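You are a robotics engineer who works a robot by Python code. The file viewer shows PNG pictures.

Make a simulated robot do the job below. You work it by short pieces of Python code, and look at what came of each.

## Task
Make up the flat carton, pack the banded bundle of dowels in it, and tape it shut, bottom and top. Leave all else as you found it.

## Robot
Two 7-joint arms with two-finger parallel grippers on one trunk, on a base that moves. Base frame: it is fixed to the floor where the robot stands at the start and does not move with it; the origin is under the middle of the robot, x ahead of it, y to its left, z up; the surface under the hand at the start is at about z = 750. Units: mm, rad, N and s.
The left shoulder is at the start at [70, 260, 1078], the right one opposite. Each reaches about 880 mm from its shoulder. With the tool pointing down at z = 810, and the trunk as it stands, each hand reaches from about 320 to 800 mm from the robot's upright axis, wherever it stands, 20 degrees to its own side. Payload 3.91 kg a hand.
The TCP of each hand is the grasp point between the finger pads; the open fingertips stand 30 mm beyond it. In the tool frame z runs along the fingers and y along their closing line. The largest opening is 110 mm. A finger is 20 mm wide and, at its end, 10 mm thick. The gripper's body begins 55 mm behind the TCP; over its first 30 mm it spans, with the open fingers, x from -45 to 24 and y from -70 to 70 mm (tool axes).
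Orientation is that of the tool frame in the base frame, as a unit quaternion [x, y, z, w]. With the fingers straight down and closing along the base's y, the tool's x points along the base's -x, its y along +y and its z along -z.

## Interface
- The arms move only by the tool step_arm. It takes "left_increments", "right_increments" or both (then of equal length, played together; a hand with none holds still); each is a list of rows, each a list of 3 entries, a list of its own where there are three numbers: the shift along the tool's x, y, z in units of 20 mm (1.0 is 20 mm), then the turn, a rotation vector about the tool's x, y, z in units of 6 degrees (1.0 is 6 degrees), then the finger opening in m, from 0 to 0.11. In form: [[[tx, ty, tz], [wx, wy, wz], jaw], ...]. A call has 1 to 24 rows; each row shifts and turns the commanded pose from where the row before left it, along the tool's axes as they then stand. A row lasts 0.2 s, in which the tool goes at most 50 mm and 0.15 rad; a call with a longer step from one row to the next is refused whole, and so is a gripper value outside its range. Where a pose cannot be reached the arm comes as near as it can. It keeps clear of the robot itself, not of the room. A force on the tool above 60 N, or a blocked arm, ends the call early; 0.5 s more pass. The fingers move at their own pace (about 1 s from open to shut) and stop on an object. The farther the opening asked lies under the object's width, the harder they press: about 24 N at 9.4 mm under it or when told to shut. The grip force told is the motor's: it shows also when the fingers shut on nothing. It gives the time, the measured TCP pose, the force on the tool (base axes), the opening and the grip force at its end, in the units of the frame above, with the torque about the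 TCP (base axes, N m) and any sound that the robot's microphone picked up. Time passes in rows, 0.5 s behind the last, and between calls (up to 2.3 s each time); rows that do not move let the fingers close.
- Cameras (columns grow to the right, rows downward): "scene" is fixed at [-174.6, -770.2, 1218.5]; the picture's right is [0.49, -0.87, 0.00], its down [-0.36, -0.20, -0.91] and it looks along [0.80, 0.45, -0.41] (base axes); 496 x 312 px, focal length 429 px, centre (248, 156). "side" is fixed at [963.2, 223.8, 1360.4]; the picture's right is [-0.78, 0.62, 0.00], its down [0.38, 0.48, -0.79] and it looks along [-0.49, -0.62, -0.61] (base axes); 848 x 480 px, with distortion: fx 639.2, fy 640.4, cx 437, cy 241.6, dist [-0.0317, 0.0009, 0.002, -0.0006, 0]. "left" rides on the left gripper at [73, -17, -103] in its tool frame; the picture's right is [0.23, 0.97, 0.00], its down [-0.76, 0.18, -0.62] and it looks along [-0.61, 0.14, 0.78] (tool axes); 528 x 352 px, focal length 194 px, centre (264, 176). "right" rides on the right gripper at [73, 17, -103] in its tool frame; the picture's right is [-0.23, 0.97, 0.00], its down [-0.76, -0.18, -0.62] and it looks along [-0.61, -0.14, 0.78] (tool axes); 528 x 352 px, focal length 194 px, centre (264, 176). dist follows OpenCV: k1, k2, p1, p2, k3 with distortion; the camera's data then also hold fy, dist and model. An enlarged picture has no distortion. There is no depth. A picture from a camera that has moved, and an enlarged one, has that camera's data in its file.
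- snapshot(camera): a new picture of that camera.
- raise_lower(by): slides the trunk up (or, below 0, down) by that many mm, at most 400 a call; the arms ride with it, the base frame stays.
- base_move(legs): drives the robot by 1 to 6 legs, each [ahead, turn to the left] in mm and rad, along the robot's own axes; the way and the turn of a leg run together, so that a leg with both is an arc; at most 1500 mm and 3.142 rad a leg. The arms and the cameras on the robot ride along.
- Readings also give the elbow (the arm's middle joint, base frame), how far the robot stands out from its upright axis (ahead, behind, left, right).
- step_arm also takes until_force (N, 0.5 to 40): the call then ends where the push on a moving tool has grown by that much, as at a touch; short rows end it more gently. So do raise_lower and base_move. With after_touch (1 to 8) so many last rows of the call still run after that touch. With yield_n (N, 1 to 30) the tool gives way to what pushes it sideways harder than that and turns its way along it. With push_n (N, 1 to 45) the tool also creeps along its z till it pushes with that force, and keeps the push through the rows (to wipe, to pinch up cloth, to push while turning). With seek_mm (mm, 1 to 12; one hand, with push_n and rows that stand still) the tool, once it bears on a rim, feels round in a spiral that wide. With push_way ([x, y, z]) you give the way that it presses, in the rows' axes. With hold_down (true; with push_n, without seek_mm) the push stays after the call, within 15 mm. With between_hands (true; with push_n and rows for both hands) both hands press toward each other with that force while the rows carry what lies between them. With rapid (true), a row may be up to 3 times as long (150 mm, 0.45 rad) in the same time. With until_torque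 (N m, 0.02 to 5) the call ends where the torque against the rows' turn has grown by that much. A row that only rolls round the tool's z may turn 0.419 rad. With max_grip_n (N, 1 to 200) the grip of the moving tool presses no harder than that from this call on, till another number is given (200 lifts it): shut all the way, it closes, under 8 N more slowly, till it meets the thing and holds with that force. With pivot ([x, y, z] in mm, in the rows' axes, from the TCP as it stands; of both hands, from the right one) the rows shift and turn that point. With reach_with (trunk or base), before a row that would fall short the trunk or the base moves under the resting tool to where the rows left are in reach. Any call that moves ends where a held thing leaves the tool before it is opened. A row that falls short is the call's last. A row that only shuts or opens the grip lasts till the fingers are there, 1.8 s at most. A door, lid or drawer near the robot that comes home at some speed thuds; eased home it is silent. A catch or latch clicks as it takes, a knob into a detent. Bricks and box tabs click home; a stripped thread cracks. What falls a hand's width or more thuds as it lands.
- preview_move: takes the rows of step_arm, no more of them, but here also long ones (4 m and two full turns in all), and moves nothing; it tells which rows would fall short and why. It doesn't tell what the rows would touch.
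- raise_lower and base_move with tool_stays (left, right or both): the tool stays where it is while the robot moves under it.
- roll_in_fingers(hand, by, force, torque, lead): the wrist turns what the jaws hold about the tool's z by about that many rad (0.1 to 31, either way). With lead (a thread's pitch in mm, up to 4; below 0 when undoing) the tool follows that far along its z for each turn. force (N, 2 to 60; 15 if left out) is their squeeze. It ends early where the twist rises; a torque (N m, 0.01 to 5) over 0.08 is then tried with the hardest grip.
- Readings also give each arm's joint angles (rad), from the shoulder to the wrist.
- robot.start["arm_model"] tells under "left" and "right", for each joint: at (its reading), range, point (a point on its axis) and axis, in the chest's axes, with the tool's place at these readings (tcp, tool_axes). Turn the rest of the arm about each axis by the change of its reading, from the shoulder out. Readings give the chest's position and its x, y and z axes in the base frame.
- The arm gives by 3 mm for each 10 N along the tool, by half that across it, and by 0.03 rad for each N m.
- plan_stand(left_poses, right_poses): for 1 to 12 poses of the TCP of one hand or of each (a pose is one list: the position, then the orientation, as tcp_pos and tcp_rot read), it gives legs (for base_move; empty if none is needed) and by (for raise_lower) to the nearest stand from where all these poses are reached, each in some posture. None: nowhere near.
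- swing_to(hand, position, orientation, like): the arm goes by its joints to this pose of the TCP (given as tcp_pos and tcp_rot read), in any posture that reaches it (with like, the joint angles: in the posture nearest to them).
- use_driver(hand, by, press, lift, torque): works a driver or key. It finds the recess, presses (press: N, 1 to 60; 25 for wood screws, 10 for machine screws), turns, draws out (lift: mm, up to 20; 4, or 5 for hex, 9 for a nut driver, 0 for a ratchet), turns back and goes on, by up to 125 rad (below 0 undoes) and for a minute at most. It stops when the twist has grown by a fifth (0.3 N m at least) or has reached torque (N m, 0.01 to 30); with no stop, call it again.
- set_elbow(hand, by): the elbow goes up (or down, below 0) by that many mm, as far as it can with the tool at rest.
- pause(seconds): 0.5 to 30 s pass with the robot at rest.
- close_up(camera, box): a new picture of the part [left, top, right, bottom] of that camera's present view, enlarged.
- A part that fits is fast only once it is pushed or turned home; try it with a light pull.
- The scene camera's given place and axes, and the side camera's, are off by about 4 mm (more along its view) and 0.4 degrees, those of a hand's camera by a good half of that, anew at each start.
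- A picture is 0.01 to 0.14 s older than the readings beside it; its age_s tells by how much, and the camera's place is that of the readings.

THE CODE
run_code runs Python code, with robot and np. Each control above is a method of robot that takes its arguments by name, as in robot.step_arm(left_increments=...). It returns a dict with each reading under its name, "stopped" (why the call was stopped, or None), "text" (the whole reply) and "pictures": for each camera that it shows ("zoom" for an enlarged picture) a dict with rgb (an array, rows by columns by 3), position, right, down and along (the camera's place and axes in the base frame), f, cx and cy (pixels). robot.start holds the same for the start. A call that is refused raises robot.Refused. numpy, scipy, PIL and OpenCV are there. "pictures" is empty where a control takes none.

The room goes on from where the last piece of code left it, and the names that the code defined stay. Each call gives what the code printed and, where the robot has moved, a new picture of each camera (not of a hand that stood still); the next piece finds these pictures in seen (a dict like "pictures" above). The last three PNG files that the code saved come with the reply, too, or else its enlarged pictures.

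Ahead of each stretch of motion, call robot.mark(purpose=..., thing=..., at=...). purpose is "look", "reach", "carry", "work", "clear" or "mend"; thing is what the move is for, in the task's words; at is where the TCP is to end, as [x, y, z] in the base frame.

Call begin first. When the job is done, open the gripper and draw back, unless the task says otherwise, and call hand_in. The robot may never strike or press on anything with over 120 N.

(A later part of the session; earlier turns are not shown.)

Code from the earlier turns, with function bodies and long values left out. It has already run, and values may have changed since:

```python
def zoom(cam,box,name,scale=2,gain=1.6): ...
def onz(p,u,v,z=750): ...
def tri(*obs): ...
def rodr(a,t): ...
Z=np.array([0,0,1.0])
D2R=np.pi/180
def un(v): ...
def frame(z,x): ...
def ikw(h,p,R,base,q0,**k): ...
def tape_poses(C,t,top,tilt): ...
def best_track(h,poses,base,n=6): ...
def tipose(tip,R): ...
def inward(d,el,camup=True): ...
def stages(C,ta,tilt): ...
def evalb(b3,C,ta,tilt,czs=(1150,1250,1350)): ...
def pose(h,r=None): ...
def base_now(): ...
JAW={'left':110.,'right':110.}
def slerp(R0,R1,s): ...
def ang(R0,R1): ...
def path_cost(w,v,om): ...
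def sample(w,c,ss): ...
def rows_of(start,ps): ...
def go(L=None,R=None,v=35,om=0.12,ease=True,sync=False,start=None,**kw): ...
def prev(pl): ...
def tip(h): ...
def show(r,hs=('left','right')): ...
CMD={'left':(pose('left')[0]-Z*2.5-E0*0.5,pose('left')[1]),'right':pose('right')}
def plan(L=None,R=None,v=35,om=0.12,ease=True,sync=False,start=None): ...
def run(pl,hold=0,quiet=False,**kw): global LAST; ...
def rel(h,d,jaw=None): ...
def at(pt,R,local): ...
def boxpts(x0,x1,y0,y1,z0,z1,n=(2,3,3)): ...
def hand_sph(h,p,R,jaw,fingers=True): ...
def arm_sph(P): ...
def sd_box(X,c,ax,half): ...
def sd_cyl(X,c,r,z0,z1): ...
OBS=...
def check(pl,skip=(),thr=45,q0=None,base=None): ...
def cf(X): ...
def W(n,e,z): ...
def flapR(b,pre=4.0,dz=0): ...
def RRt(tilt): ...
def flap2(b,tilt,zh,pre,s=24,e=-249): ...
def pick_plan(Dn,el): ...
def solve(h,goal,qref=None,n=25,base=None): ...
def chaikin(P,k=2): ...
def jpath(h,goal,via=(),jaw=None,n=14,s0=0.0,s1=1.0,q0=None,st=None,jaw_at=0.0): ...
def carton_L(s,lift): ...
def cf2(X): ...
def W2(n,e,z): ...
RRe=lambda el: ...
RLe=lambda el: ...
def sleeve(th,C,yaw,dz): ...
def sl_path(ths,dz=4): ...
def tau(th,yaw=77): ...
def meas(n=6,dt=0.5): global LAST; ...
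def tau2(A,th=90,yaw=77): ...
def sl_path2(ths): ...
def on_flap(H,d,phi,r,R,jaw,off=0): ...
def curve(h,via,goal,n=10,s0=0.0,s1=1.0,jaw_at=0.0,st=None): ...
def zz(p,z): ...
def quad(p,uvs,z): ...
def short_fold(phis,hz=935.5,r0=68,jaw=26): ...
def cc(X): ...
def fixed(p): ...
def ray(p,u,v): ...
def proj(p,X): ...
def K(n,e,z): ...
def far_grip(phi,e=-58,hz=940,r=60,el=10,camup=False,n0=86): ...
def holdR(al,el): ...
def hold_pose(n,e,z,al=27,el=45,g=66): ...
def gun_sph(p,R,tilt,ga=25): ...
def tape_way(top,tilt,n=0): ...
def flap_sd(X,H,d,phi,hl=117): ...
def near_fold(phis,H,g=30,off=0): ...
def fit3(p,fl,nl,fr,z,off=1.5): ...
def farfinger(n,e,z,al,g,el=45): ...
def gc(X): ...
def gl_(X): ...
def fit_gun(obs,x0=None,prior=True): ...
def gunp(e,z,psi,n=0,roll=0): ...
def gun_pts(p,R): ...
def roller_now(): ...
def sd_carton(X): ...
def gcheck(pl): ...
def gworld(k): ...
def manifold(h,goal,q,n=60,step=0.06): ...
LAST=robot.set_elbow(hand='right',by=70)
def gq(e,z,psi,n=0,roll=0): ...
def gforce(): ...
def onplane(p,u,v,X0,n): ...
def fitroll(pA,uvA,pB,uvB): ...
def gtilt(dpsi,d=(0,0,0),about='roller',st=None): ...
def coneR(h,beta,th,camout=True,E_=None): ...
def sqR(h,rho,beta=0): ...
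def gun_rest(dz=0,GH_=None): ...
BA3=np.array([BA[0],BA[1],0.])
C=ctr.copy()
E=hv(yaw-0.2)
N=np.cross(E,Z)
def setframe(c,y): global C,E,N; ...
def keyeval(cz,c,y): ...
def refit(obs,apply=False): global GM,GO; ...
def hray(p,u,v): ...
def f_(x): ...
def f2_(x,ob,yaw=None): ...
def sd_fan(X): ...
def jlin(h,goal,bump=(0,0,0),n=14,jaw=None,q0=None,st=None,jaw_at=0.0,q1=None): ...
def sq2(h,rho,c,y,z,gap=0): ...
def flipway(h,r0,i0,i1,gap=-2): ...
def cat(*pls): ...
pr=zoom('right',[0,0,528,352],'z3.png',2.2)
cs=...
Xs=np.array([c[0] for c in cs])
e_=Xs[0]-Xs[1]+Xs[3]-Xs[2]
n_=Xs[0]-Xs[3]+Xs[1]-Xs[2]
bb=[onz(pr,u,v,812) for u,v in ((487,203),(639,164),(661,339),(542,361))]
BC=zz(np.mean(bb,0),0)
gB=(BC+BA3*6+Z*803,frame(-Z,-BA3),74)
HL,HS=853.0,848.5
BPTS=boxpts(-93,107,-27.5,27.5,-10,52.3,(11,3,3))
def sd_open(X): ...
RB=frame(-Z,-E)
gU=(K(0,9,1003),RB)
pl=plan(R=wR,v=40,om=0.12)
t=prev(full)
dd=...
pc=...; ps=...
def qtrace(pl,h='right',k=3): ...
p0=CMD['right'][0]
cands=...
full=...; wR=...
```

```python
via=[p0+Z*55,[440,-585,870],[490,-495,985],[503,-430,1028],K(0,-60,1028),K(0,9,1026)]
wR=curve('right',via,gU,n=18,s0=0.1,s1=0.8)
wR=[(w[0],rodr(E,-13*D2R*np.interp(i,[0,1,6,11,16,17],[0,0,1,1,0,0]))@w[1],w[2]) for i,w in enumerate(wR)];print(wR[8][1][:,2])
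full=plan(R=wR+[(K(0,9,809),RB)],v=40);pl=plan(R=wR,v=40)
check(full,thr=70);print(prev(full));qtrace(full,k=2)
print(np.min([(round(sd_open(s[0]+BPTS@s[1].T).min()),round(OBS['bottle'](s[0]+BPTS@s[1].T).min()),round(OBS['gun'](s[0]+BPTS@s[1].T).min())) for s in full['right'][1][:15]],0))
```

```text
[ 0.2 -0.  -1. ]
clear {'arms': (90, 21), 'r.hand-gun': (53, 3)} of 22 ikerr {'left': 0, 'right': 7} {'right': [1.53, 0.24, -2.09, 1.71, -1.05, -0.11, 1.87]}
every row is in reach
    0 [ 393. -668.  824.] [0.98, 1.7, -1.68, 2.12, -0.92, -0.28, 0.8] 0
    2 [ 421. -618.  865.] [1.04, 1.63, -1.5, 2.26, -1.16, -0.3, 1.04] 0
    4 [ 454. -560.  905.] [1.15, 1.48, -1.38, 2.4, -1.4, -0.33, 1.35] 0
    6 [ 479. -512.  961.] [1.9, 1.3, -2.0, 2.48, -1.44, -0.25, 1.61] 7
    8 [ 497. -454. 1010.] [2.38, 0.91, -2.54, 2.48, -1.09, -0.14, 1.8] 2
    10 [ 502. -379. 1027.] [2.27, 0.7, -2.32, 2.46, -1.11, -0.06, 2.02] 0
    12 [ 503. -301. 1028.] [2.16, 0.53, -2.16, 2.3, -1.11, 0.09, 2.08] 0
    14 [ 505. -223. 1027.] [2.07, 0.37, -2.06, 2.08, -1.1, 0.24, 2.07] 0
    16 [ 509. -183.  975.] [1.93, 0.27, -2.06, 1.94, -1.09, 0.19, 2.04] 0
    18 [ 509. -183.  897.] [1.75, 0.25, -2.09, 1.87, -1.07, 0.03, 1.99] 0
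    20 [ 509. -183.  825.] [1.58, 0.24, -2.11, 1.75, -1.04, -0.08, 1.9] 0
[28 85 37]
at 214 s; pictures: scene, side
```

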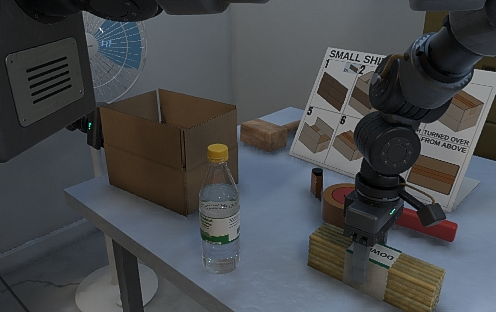

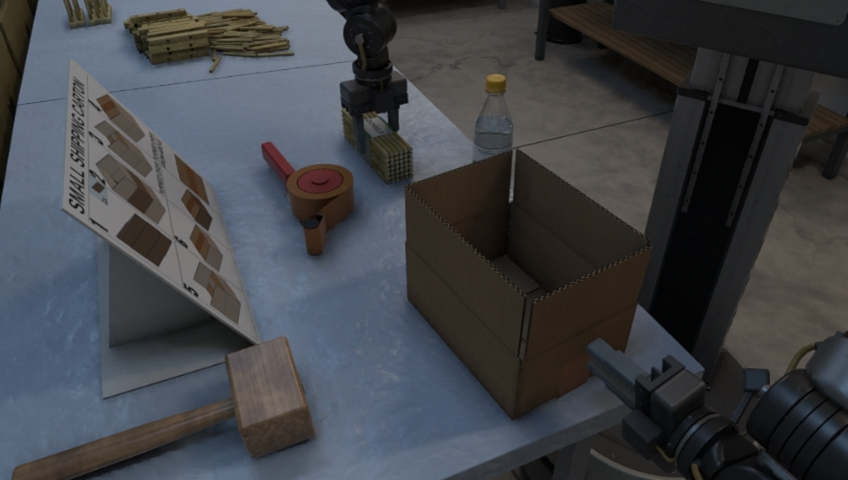

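```python
via=[p0+Z*55,[440,-585,870],[497,-495,985],[510,-430,1026],K(3,-60,1026),K(0,9,1024)]
wR=curve('right',via,gU,n=18,s0=0.1,s1=0.8)
full=plan(R=wR+[(K(0,9,809),RB)],v=38);pl=plan(R=wR,v=36)
q=check(full,thr=70);t=prev(full);print(t);qtrace(full,k=2)
dm=np.min([(round(sd_open(s[0]+BPTS@s[1].T).min()),round(OBS['bottle'](s[0]+BPTS@s[1].T).min()),round(OBS['gun'](s[0]+BPTS@s[1].T).min())) for s in pl['right'][1]],0);print(dm)
if t.startswith('every') and q['right'][0]>1 and dm.min()>15:
    robot.mark(purpose='carry',thing='banded bundle of dowels into the carton',at=K(0,9,809).tolist())
    run(pl)
    ps=zoom('side',[350,40,725,400],'z1.png',1.6);pc=zoom('scene',[90,20,260,200],'z2.png',2.4);print(cc(pose('right')[0]))
    p,R=pose('right')
    for x_ in ((-93,27.5,52.3),(-93,-27.5,52.3),(107,27.5,52.3),(107,-27.5,52.3)):print(cc(p+R@x_),proj(ps,p+R@x_),proj(pc,p+R@x_))
```

```text
clear {'arms': (90, 22), 'r.hand-gun': (52, 3)} of 23 ikerr {'left': 0, 'right': 0} {'right': [1.52, 0.25, -2.06, 1.71, -1.07, -0.12, 1.86]}
every row is in reach
    0 [ 393. -668.  823.] [0.98, 1.7, -1.68, 2.12, -0.92, -0.28, 0.8] 0
    2 [ 419. -622.  864.] [1.04, 1.63, -1.49, 2.23, -1.18, -0.25, 1.03] 0
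    4 [ 452. -566.  899.] [1.16, 1.46, -1.38, 2.29, -1.43, -0.18, 1.27] 0
    6 [ 480. -521.  951.] [1.87, 1.3, -1.97, 2.32, -1.43, -0.02, 1.45] 0
    8 [ 501. -469. 1000.] [2.02, 1.12, -2.0, 2.3, -1.43, 0.13, 1.59] 0
    10 [ 508. -400. 1023.] [2.05, 0.9, -1.99, 2.28, -1.36, 0.2, 1.77] 0
    12 [ 507. -325. 1026.] [2.03, 0.69, -1.97, 2.23, -1.28, 0.21, 1.92] 0
    14 [ 506. -250. 1026.] [2.0, 0.48, -1.96, 2.11, -1.22, 0.24, 2.01] 0
    16 [ 509. -184. 1004.] [1.94, 0.3, -1.96, 1.95, -1.18, 0.23, 2.03] 0
    18 [ 509. -183.  930.] [1.79, 0.28, -2.03, 1.9, -1.13, 0.08, 2.0] 0
    20 [ 509. -183.  856.] [1.63, 0.26, -2.07, 1.8, -1.09, -0.05, 1.93] 0
    22 [ 509. -183.  809.] [1.52, 0.25, -2.06, 1.71, -1.07, -0.12, 1.86] 0
[21 87 40]
t 219.0 stopped: None  chest z 1224.7
  left tip [522.7 -51.2 833.5] tcp_pos=[526.5, -21.5, 836.0] force=[-0.4, 0.2, -0.8] wrist_torque=[0.02, 0.0, 0.03] finger_gap=16.7 finger_force=0.0 joint angles=[1.09, 0.09, -1.82, 0.49, -0.65, 1.5, 2.11] elbow=[324.6, 168.8, 1046.6]
  right tip [ 509.5 -184.1  975.7] tcp_pos=[509.4, -184.2, 1005.7] force=[0.1, 0.2, -3.5] wrist_torque=[0.04, 0.01, -0.03] finger_gap=53.8 finger_force=23.7 joint angles=[1.96, 0.3, -1.98, 1.96, -1.16, 0.23, 2.05] elbow=[520.4, -408.3, 1352.0]
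  err right [ 0.3 -1.3  2.7] 0.008 rows 19
[   0.5    7.7 1005.7]
[-26.4 101.1 953.7] [813.3 425.8] [392.6 309.3]
[ 28.6 100.9 953.9] [728.4 462.8] [471.1 286.3]
[-27.3 -98.9 952.8] [574.2 254.1] [674.3 379.7]
[ 27.7 -99.1 953. ] [496.8 279.6] [749.1 350.7]
at 219 s; pictures: scene, right, side, z1.png, z2.png
```

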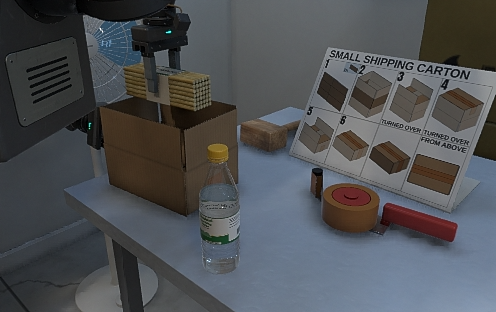

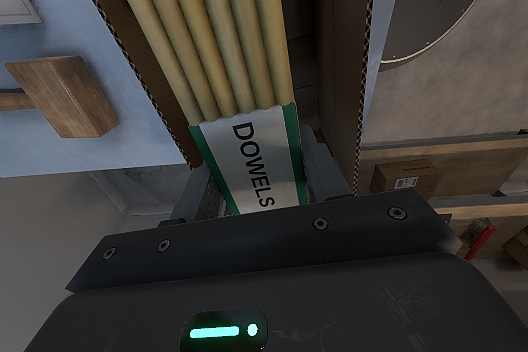

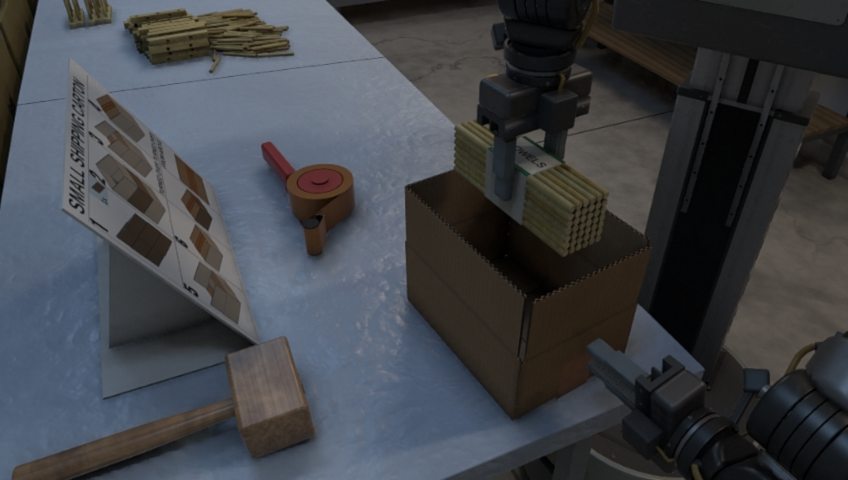

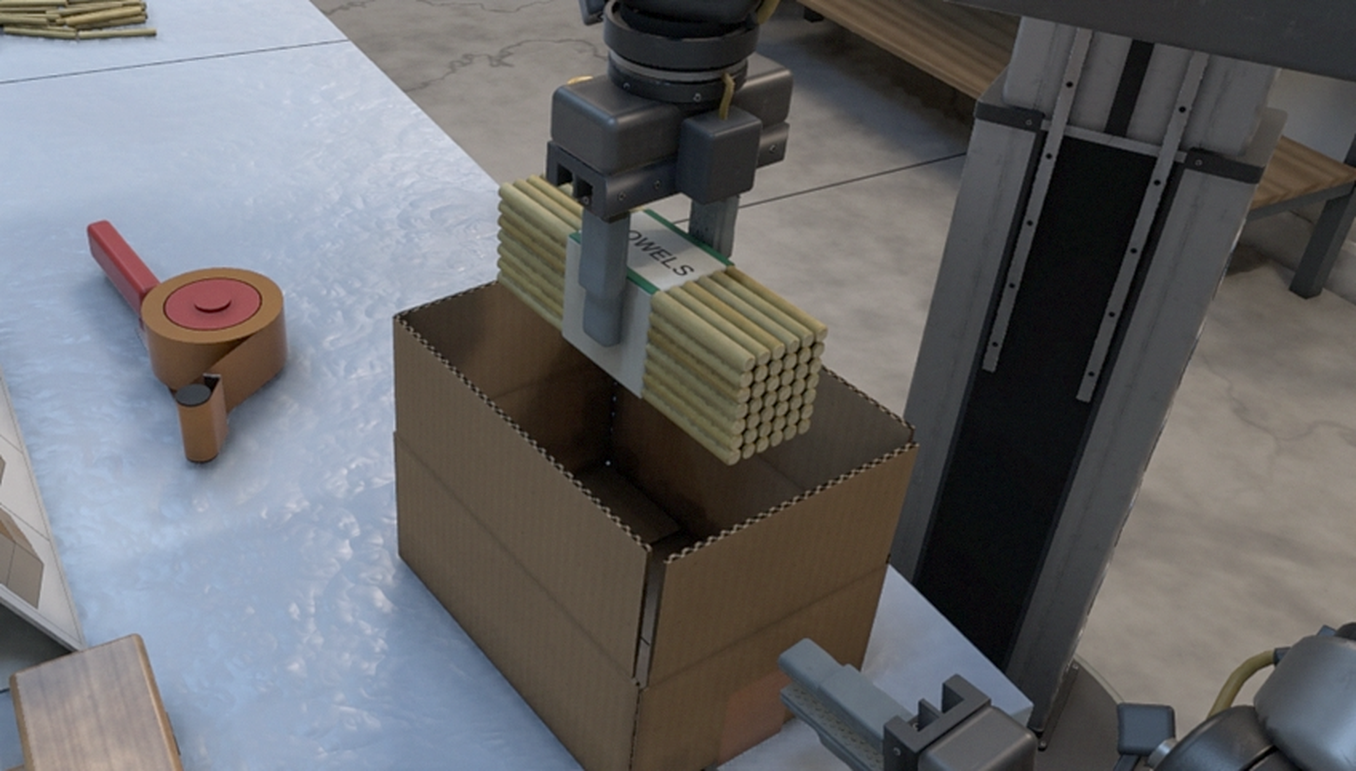

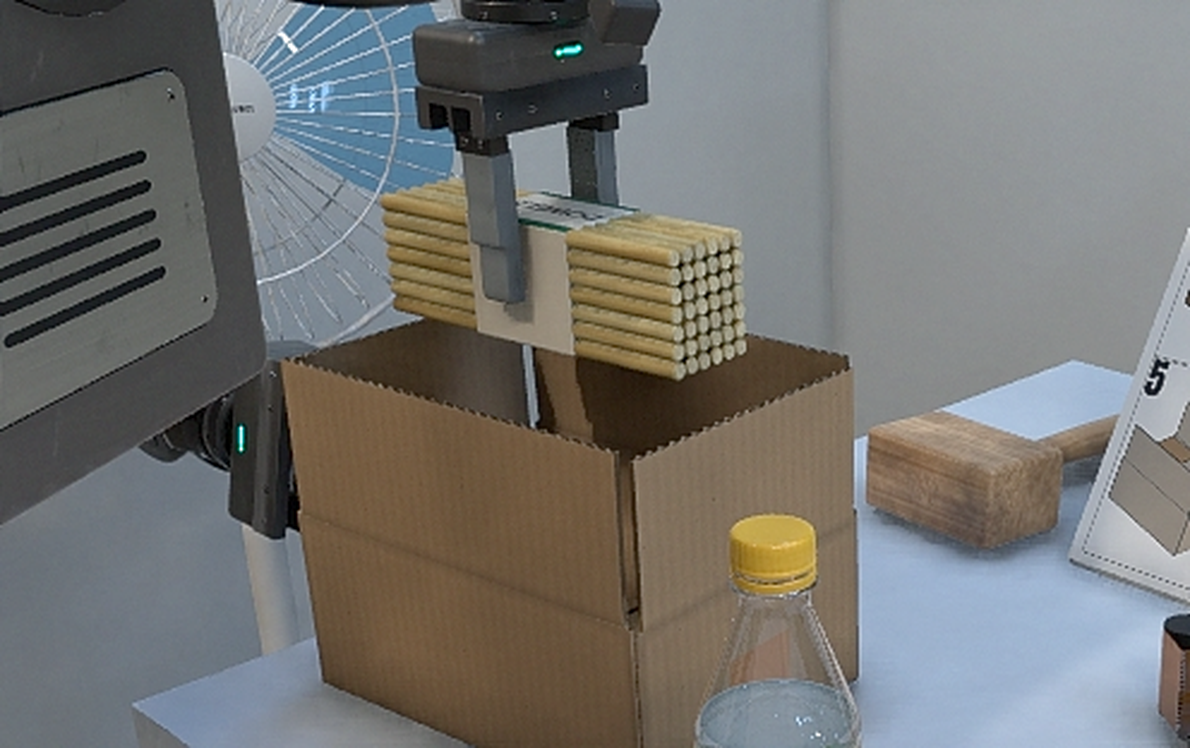

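```python
CMD['right']=pose('right')
go(R=[(K(0,8,822),RB)],v=32,quiet=True);print(LAST['right_force'],cc(pose('right')[0]))
if not LAST['stopped'] and LAST['right_force'][2]<-2:
    go(R=[(K(0,8,803),RB)],v=4,ease=False,until_force=4.5)
print(cc(pose('right')[0]))
ps=zoom('side',[350,40,725,450],'z1.png',1.6,2.0)
```

```text
err right [-0.4 -0.2  0.3] 0.003 rows 7
[-0.2, -0.9, -3.6] [ -0.3   7.8 822.3]
t 222.5 stopped: stopped in row 5 (right hand): the force on the tool changed by as much as was asked; the commanded pose now lies on the row's line, as far along as the tool got  chest z 1224.7
  left tip [522.5 -51.1 833.4] tcp_pos=[526.3, -21.4, 835.9] force=[-0.1, 0.1, -1.2] wrist_torque=[-0.02, -0.01, -0.02] finger_gap=16.7 finger_force=0.1 joint angles=[1.09, 0.09, -1.82, 0.49, -0.65, 1.5, 2.11] elbow=[322.1, 167.2, 1045.2]
  right tip [ 510.2 -184.4  780.9] tcp_pos=[510.2, -184.4, 810.9] force=[0.3, 0.7, -2.6] wrist_torque=[0.01, 0.0, 0.0] finger_gap=53.8 finger_force=24.4 joint angles=[1.57, 0.22, -2.17, 1.73, -0.98, -0.08, 1.89] elbow=[538.6, -373.0, 1210.4]
  err right [ 1.2 -0.5  7.9] 0.003 rows 5
[  1.3   7.6 810.9]
at 223 s; pictures: scene, right, side, z1.png
```

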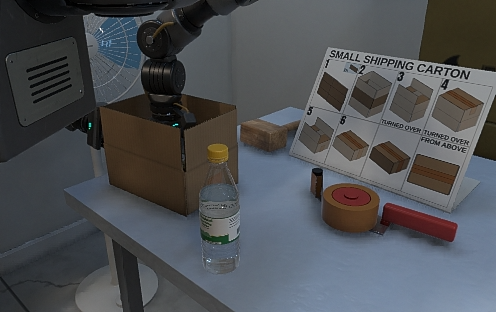

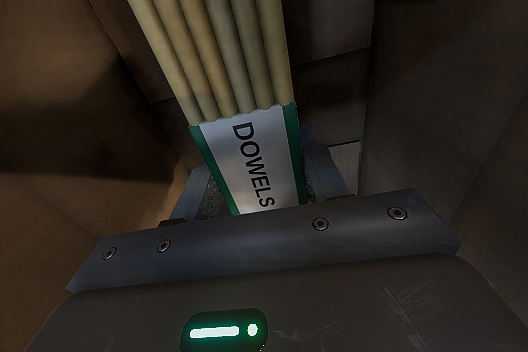

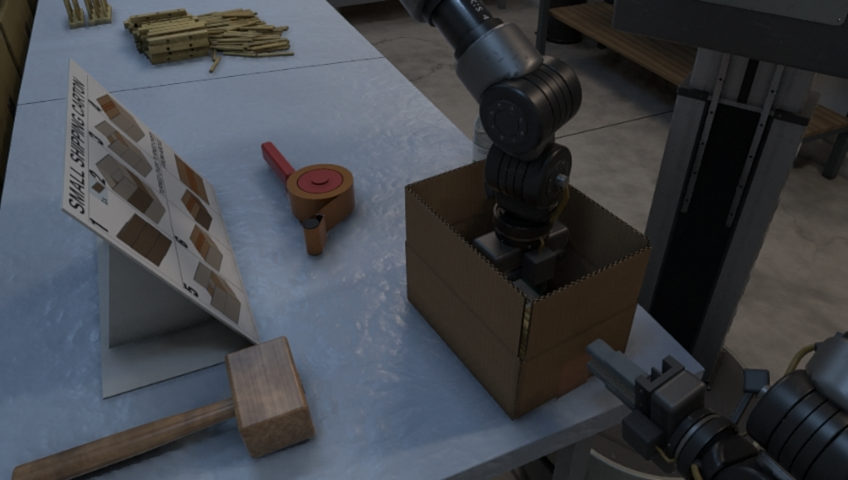

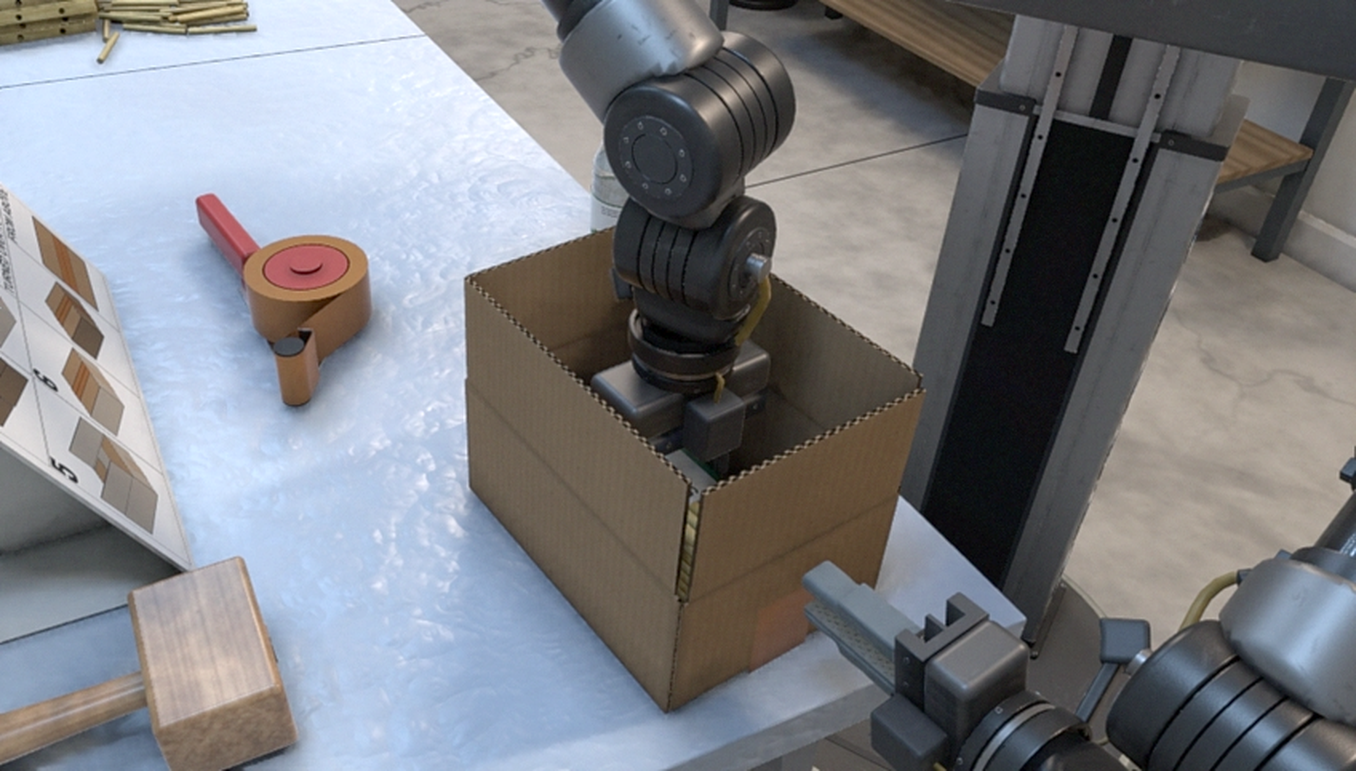

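```python
RHL=inward(N,82,False);ES=120.5
def lfold(ph,off=0,r=68):
    f=Z*np.cos(ph*D2R)-E*np.sin(ph*D2R);m=E*np.cos(ph*D2R)+Z*np.sin(ph*D2R)
    return (*tipose(K(-22,ES,HS)+f*r+m*(1.8+off)-E*50+Z*1.4,RHL),100)
def rfold(ph,off=0): return on_flap(K(12,-ES,HS),E,ph,np.interp(ph,[0,100],[68,64]),inward(E,np.interp(ph,[0,60,103],[42,42,46]),False),0,off)
PL_=[0,10,20,30,40,50,60,70,80,90,97,103];PR_=[0,12,28,45,60,71,79,86,93,99,102,103]
pR,RR=CMD['right'];JAW['right']=72
stR=(K(0,6,972),RB)
wR=[stR]+curve('right',[K(2,-10,1000),K(8,-150,990),K(12,-165,955)],rfold(0,5),n=10,s0=0.1,s1=0.9,st=stR)
CMD['left']=pose('left')
gl=lfold(0,5)
wL=curve('left',[K(-10,195,900),K(-20,170,1000),K(-22,85,1005),gl[0]+Z*30],gl,n=15,s0=0.05,s1=0.7)
pa=plan(L=wL[:5],R=wR[:1],v=38,om=0.14,ease=False)
JAW['left']=100
pb=plan(L=wL[5:],R=wR[1:],v=30,om=0.13,sync=True,start={'left':wL[4][:2],'right':stR});JAW['left']=16
pl=cat(pa,pb);q=check(pl,thr=70);print(prev(pl))
for h in pl:print(h,[round((sd_open(hand_sph(h,*s)[0])-hand_sph(h,*s)[1]).min()) for s in pl[h][1]])
JAW.update(left=100,right=0)
pf_=plan(L=[lfold(p) for p in PL_],R=[rfold(p) for p in PR_],v=12,sync=True,start={'left':gl[:2],'right':rfold(0,5)[:2]});check(pf_,thr=70,q0=q)
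JAW.update(left=16,right=40)
def sd_long(X,pf=0,pn=0): return np.minimum(flap_sd(X,K(86,0,HL),-N,pf),flap_sd(X,K(-86,0,HL),N,pn))
for h in pf_:print(h,[round((sd_long(hand_sph(h,*s)[0])-hand_sph(h,*s)[1]).min()) for s in pf_[h][1]])
```

```text
clear {'arms': (87, 1)} of 17 ikerr {'left': 0, 'right': 0} {'left': [1.72, -0.11, -1.83, 1.61, -1.26, -0.0, 2.89], 'right': [1.38, 1.33, -1.81, 2.21, -0.47, 0.04, 1.15]}
every row is in reach
left [18, 16, 13, 11, 13, 15, 22, 29, 36, 42, 49, 55, 49, 31, 11, 5, 5]
right [26, 27, 34, 38, 39, 75, 76, 76, 76, 63, 50, 38, 23, 18, 17, 8, 5]
clear {'arms': (14, 11)} of 14 ikerr {'left': 0, 'right': 0} {'left': [1.49, -0.3, -1.83, 1.37, -1.28, -0.16, 2.83], 'right': [1.09, 1.04, -1.6, 2.08, -0.52, -0.18, 1.15]}
left [50, 50, 50, 50, 49, 48, 47, 44, 37, 31, 27, 27, 24, 24]
right [63, 62, 59, 48, 36, 26, 19, 16, 15, 15, 15, 15, 15, 15]
at 223 s; pictures: scene, side
```

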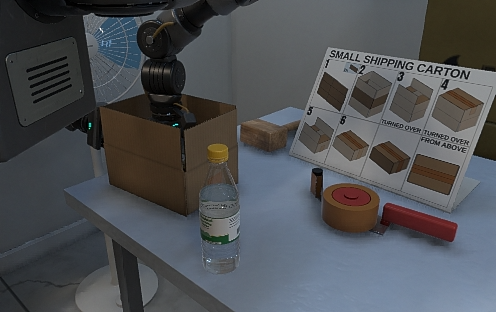

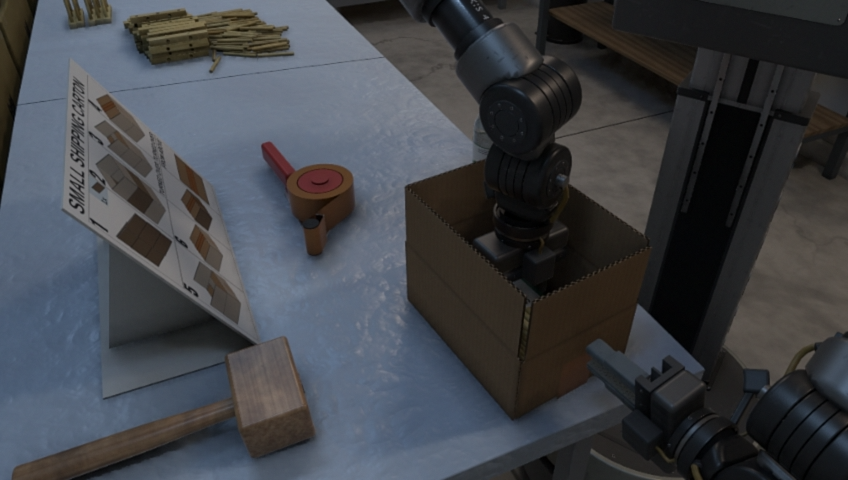

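```python
robot.mark(purpose='clear',thing='banded bundle of dowels',at=stR[0].tolist())
go(R=[(CMD['right'][0]-Z*0.8,CMD['right'][1],72)],quiet=True,hold=1);print(LAST['right_finger_gap'],LAST['right_force'])
wR=[stR]+curve('right',[K(2,-10,1000),K(8,-150,990),K(12,-168,955)],rfold(0,5),n=10,s0=0.1,s1=0.9,st=stR)
wL=curve('left',[K(-8,205,885),K(-20,180,1000),K(-22,85,1005),gl[0]+Z*30],gl,n=15,s0=0.05,s1=0.7,jaw_at=0.15)
pa=plan(L=wL[:5],R=wR[:1],v=34,om=0.14,ease=False)
JAW['left']=100
pb=plan(L=wL[5:]+[gl],R=wR[1:]+[wR[-1]],v=30,om=0.13,sync=True,start={'left':wL[4][:2],'right':stR});JAW['left']=16
pl=cat(pa,pb);check(pl,thr=70);t=prev(pl);print(t)
if t.startswith('every') and LAST['right_finger_gap']>68:
    robot.mark(purpose='reach',thing='short top flaps of the carton',at=rfold(0)[0].tolist())
    run(pl);print(cc(tip('left')),cc(tip('right')))
    ps=zoom('side',[350,40,725,450],'z1.png',1.6,2.0);pc=zoom('scene',[90,20,300,225],'z2.png',2.4)
```

```text
err right [-0.5  1.  -1.1] 0.003 rows 2
71.9 [0.4, -0.4, 0.4]
clear {'arms': (96, 2), 'l.arm-fan': (65, 2)} of 18 ikerr {'left': 0, 'right': 0} {'left': [1.72, -0.11, -1.83, 1.61, -1.26, -0.0, 2.88], 'right': [1.38, 1.33, -1.8, 2.21, -0.47, 0.04, 1.15]}
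every row is in reach
t 227.6 stopped: None  chest z 1224.1
  left tip [ 494.4 -111.8  915.1] tcp_pos=[490.2, -111.3, 944.8] force=[0.2, 0.0, 0.1] wrist_torque=[-0.01, -0.01, 0.02] finger_gap=100.3 finger_force=0.0 joint angles=[1.74, -0.12, -1.87, 1.62, -1.21, 0.02, 2.91] elbow=[378.4, 107.3, 1281.8]
  right tip [ 505.7 -326.8  915.4] tcp_pos=[503.6, -349.0, 935.5] force=[0.6, 1.2, -0.2] wrist_torque=[-0.01, 0.01, 0.01] finger_gap=0.0 finger_force=18.6 joint angles=[1.55, 1.32, -2.03, 2.21, -0.4, 0.04, 1.14] elbow=[392.5, -737.2, 1206.2]
  err left [ 0.2  1.  -2.8] 0.003 rows 18
  err right [-0.4 -0.5 -1.1] 0.005 rows 18
[-21.9  78.3 915.1] [  11.5 -134.5  915.4]
at 228 s; pictures: scene, right, left, side, z1.png, z2.png
```

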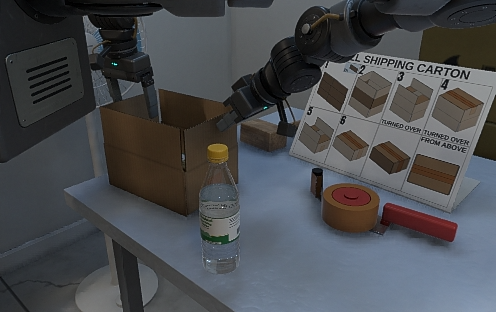

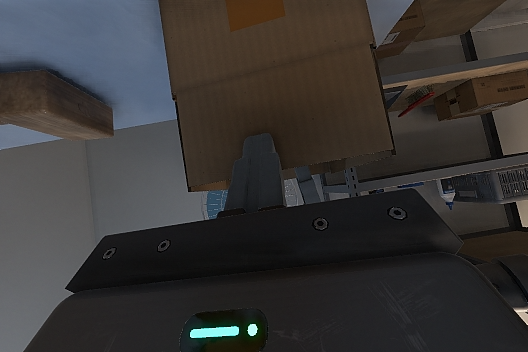

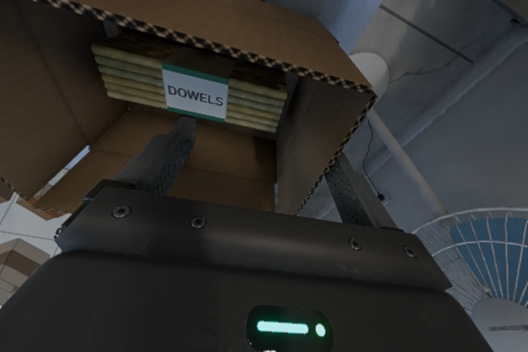

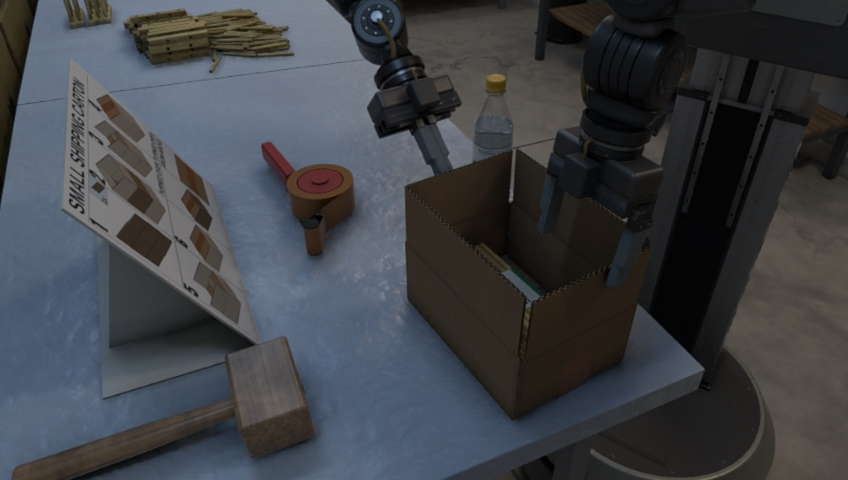

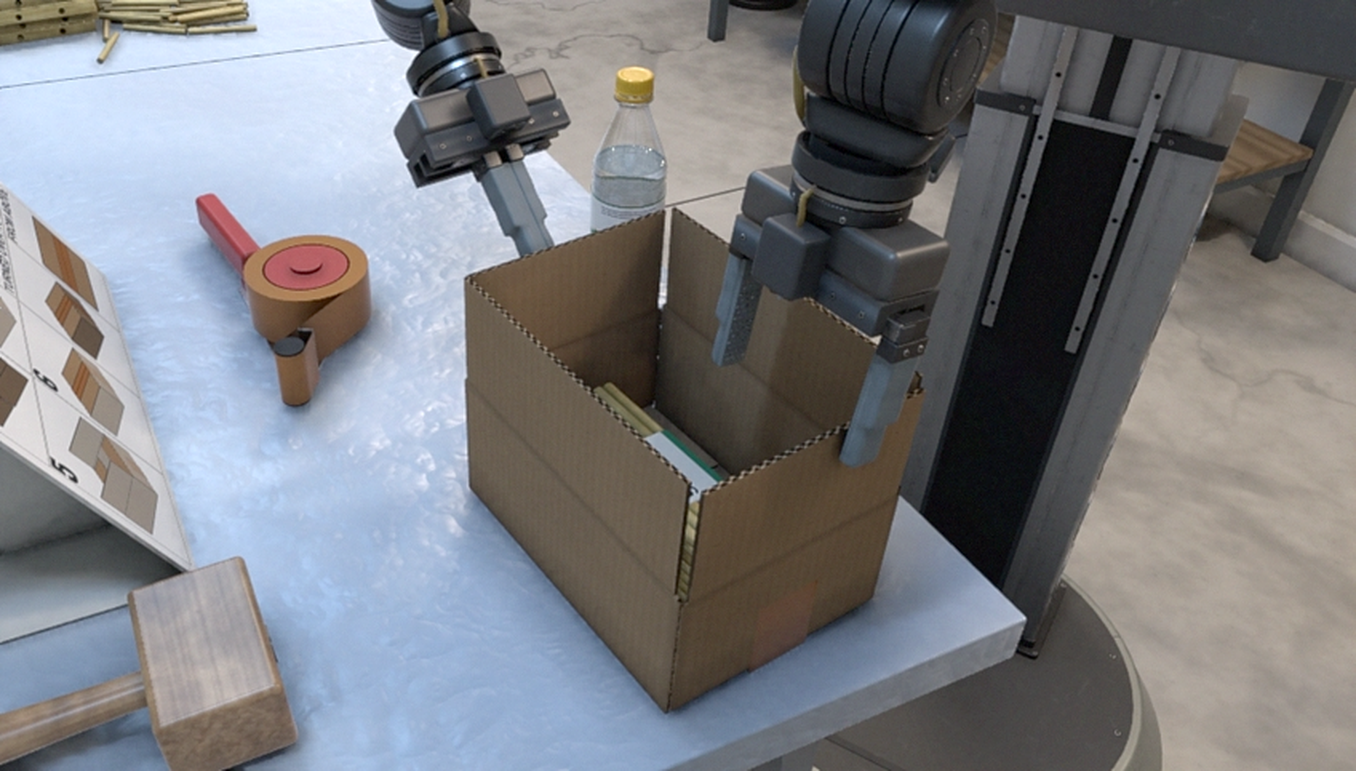

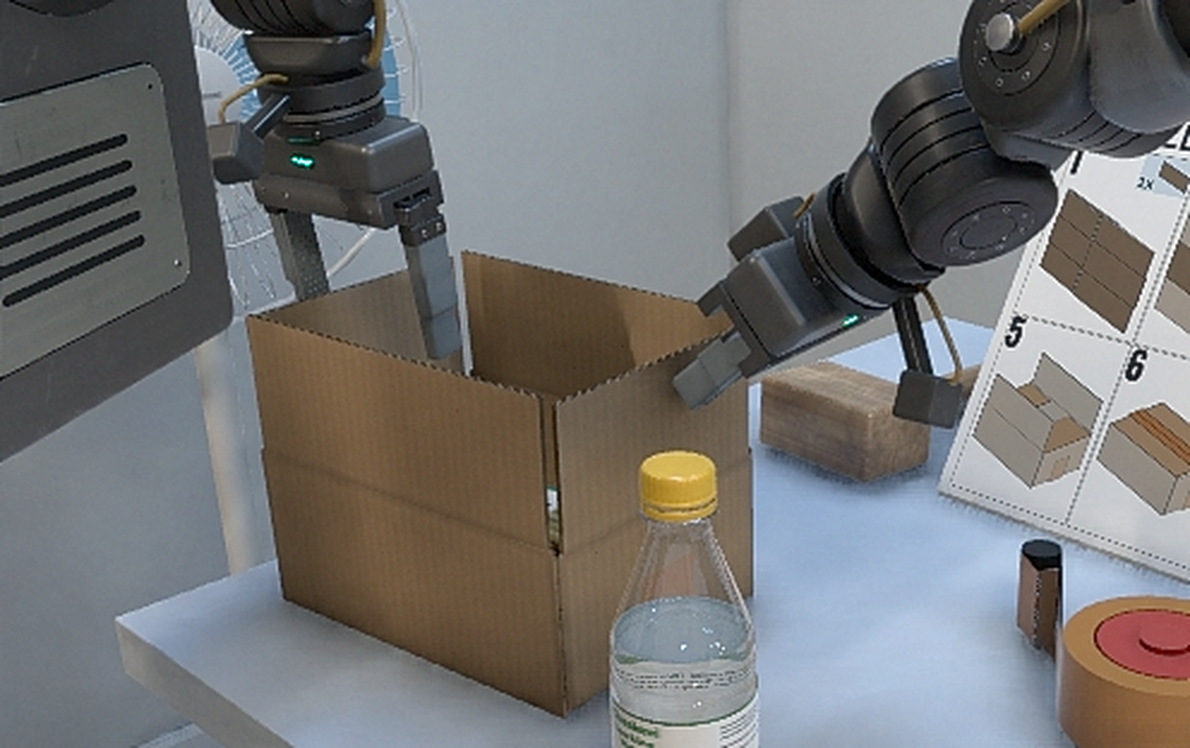

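```python
CMD['left']=pose('left');CMD['right']=pose('right')
pf_=plan(L=[lfold(p) for p in PL_],R=[rfold(p) for p in PR_],v=11,sync=True);t=prev(pf_);print(t)
if t.startswith('every'):
    robot.mark(purpose='work',thing='fold the short top flaps in',at=rfold(103)[0].tolist())
    run(pf_);print(cc(tip('left')),cc(tip('right')))
    ps=zoom('side',[350,40,725,450],'z1.png',1.6,2.0);pc=zoom('scene',[90,20,300,225],'z2.png',2.4)
```

```text
every row is in reach
t 231.1 stopped: None  chest z 1226.7
  left tip [ 486.6 -187.3  839.7] tcp_pos=[482.3, -187.1, 869.4] force=[1.2, 0.4, 4.0] wrist_torque=[0.22, -0.07, -0.06] finger_gap=101.0 finger_force=1.3 joint angles=[1.56, -0.32, -1.92, 1.4, -1.2, -0.09, 2.89] elbow=[383.6, 27.6, 1211.7]
  right tip [ 513.7 -248.4  845.9] tcp_pos=[511.4, -269.2, 867.4] force=[0.5, 1.0, 2.4] wrist_torque=[0.06, -0.03, -0.03] finger_gap=0.0 finger_force=18.8 joint angles=[1.4, 1.0, -2.05, 2.09, -0.28, -0.17, 1.2] elbow=[463.5, -655.6, 1173.5]
  err left [-0.2 -1.7  3.3] 0.009 rows 16
  err right [-0.8  0.2  1.8] 0.006 rows 16
[-21.9   2.3 839.7] [ 11.3 -55.7 845.9]
at 231 s; pictures: scene, right, left, side, z1.png, z2.png
```

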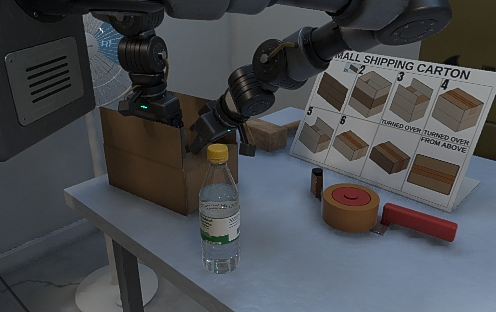

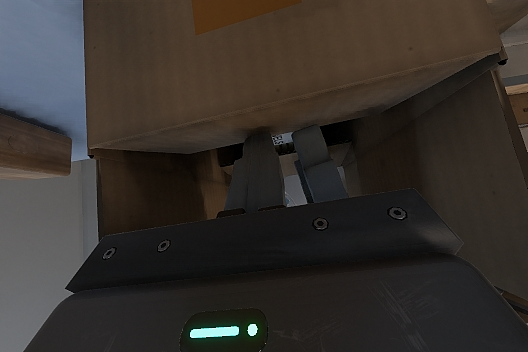

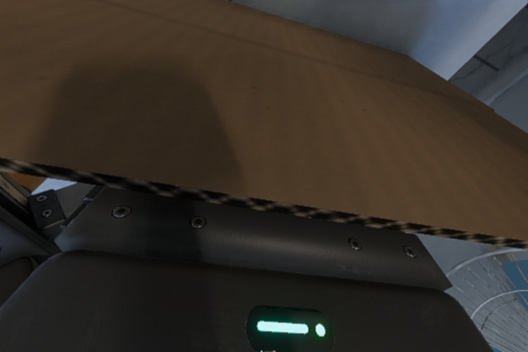

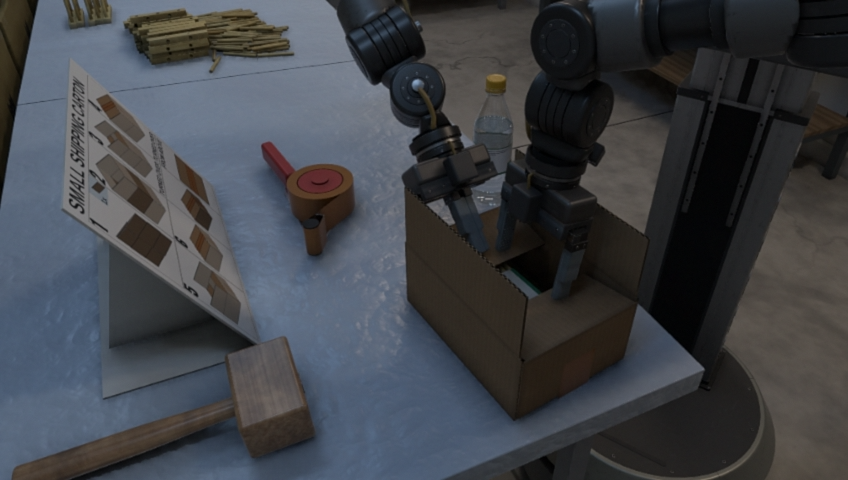

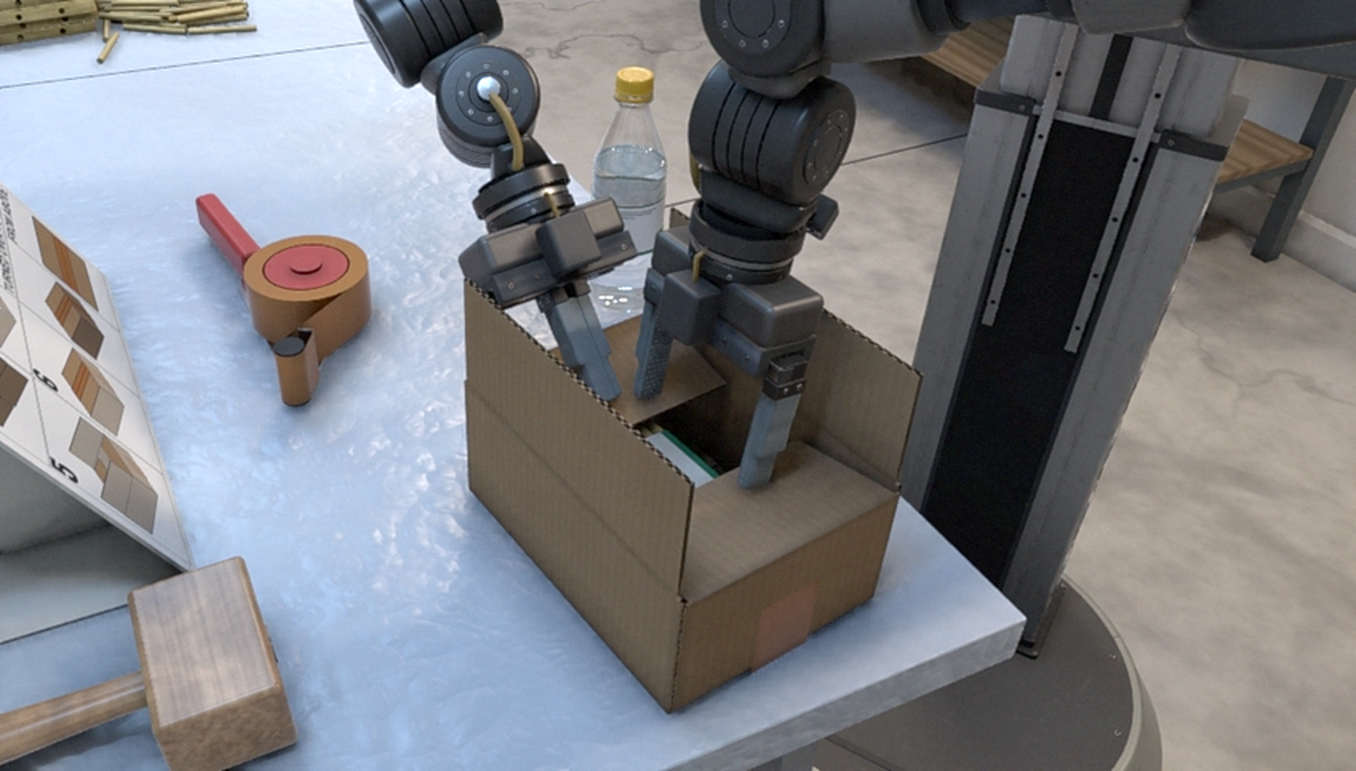

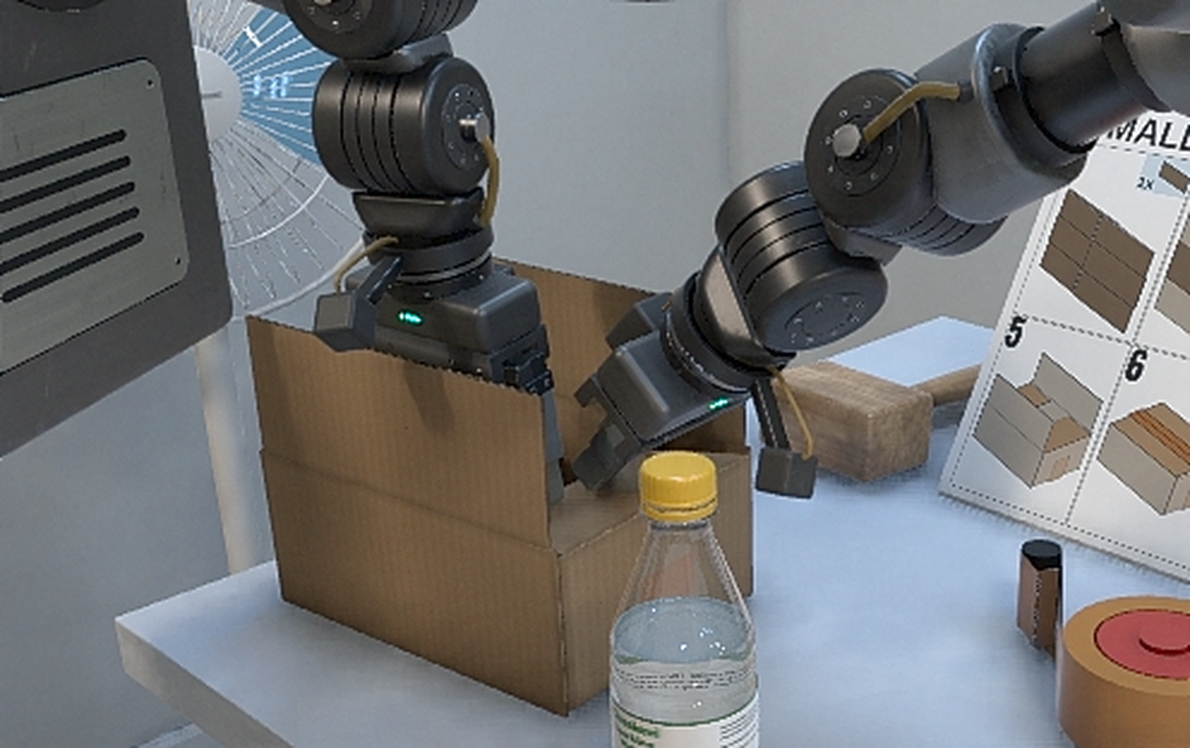

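```python
g0=(*far_grip(0,-135,HL,59),32)
wR=curve('right',[CMD['right'][0]+Z*18-E*12,K(14,-165,900),K(60,-185,915)],g0,n=12,s0=0.15,s1=0.9,jaw_at=0.3)
pl=plan(R=wR,v=28,om=0.13)
full=plan(R=wR+[far_grip(0,-58,HL,59),(*far_grip(0,-58,HL,59),3)]+[far_grip(p,-58,HL,59) for p in (15,30,45,60,76)],v=28,om=0.13)
check(full,thr=70);t=prev(full);print(t)
print([round((sd_long(hand_sph('right',*s)[0])-hand_sph('right',*s)[1]).min()) for s in pl['right'][1]],[round((sd_carton(hand_sph('right',*s,False)[0])-hand_sph('right',*s,False)[1]).min()) for s in full['right'][1]])
X,r=hand_sph('left',*pose('left'),100);print([round((flap_sd(X,K(86,0,HL),-N,p)-r).min()) for p in range(0,81,10)])
if t.startswith('every'):
    robot.mark(purpose='reach',thing='far long top flap',at=far_grip(0,-58,HL,59)[0].tolist())
    run(pl);print(cc(tip('left')),cc(tip('right')))
    pr=zoom('right',[130,40,400,250],'z1.png',2.0,2.0)
    print([proj(pr,K(86,-115.7,z)) for z in (853,938)])
```

```text
clear {'arms': (18, 0), 'r.hand-gun': (47, 5), 'r.hand-table': (59, 20), 'r.arm-bottle': (57, 20), 'r.arm-gun': (66, 20)} of 21 ikerr {'left': 0, 'right': 0} {'right': [0.65, 1.05, -1.65, 1.83, 0.52, 0.35, -0.43]}
every row is in reach
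[15, 21, 45, 40, 35, 31, 24, 22] [48, 66, 86, 107, 121, 123, 108, 85, 65, 52, 44, 37, 30, 24, 21, 19, 16, 12, 12, 12, 12]
[74, 60, 45, 33, 26, 27, 31, 24, 17]
t 233.1 stopped: None  chest z 1225.9
  left tip [ 486.7 -187.4  839.8] tcp_pos=[482.6, -187.0, 869.5] force=[-0.4, 2.0, 5.6] wrist_torque=[0.09, -0.01, 0.01] finger_gap=100.7 finger_force=0.5 joint angles=[1.56, -0.32, -1.92, 1.39, -1.2, -0.08, 2.88] elbow=[384.2, 30.0, 1208.7]
  right tip [ 580.9 -333.6  912.8] tcp_pos=[577.8, -363.0, 918.1] force=[0.5, 0.6, -0.5] wrist_torque=[0.02, 0.0, -0.03] finger_gap=32.2 finger_force=0.1 joint angles=[1.17, 1.22, -2.01, 1.73, 0.37, 0.63, 1.11] elbow=[400.0, -719.8, 1150.6]
  err right [1.  1.4 0.9] 0.006 rows 8
[-21.8   2.2 839.8] [  86.9 -133.6  912.8]
[array([469.1,  65.9]), array([547.8, 413.5])]
at 233 s; pictures: scene, right, side, z1.png
```

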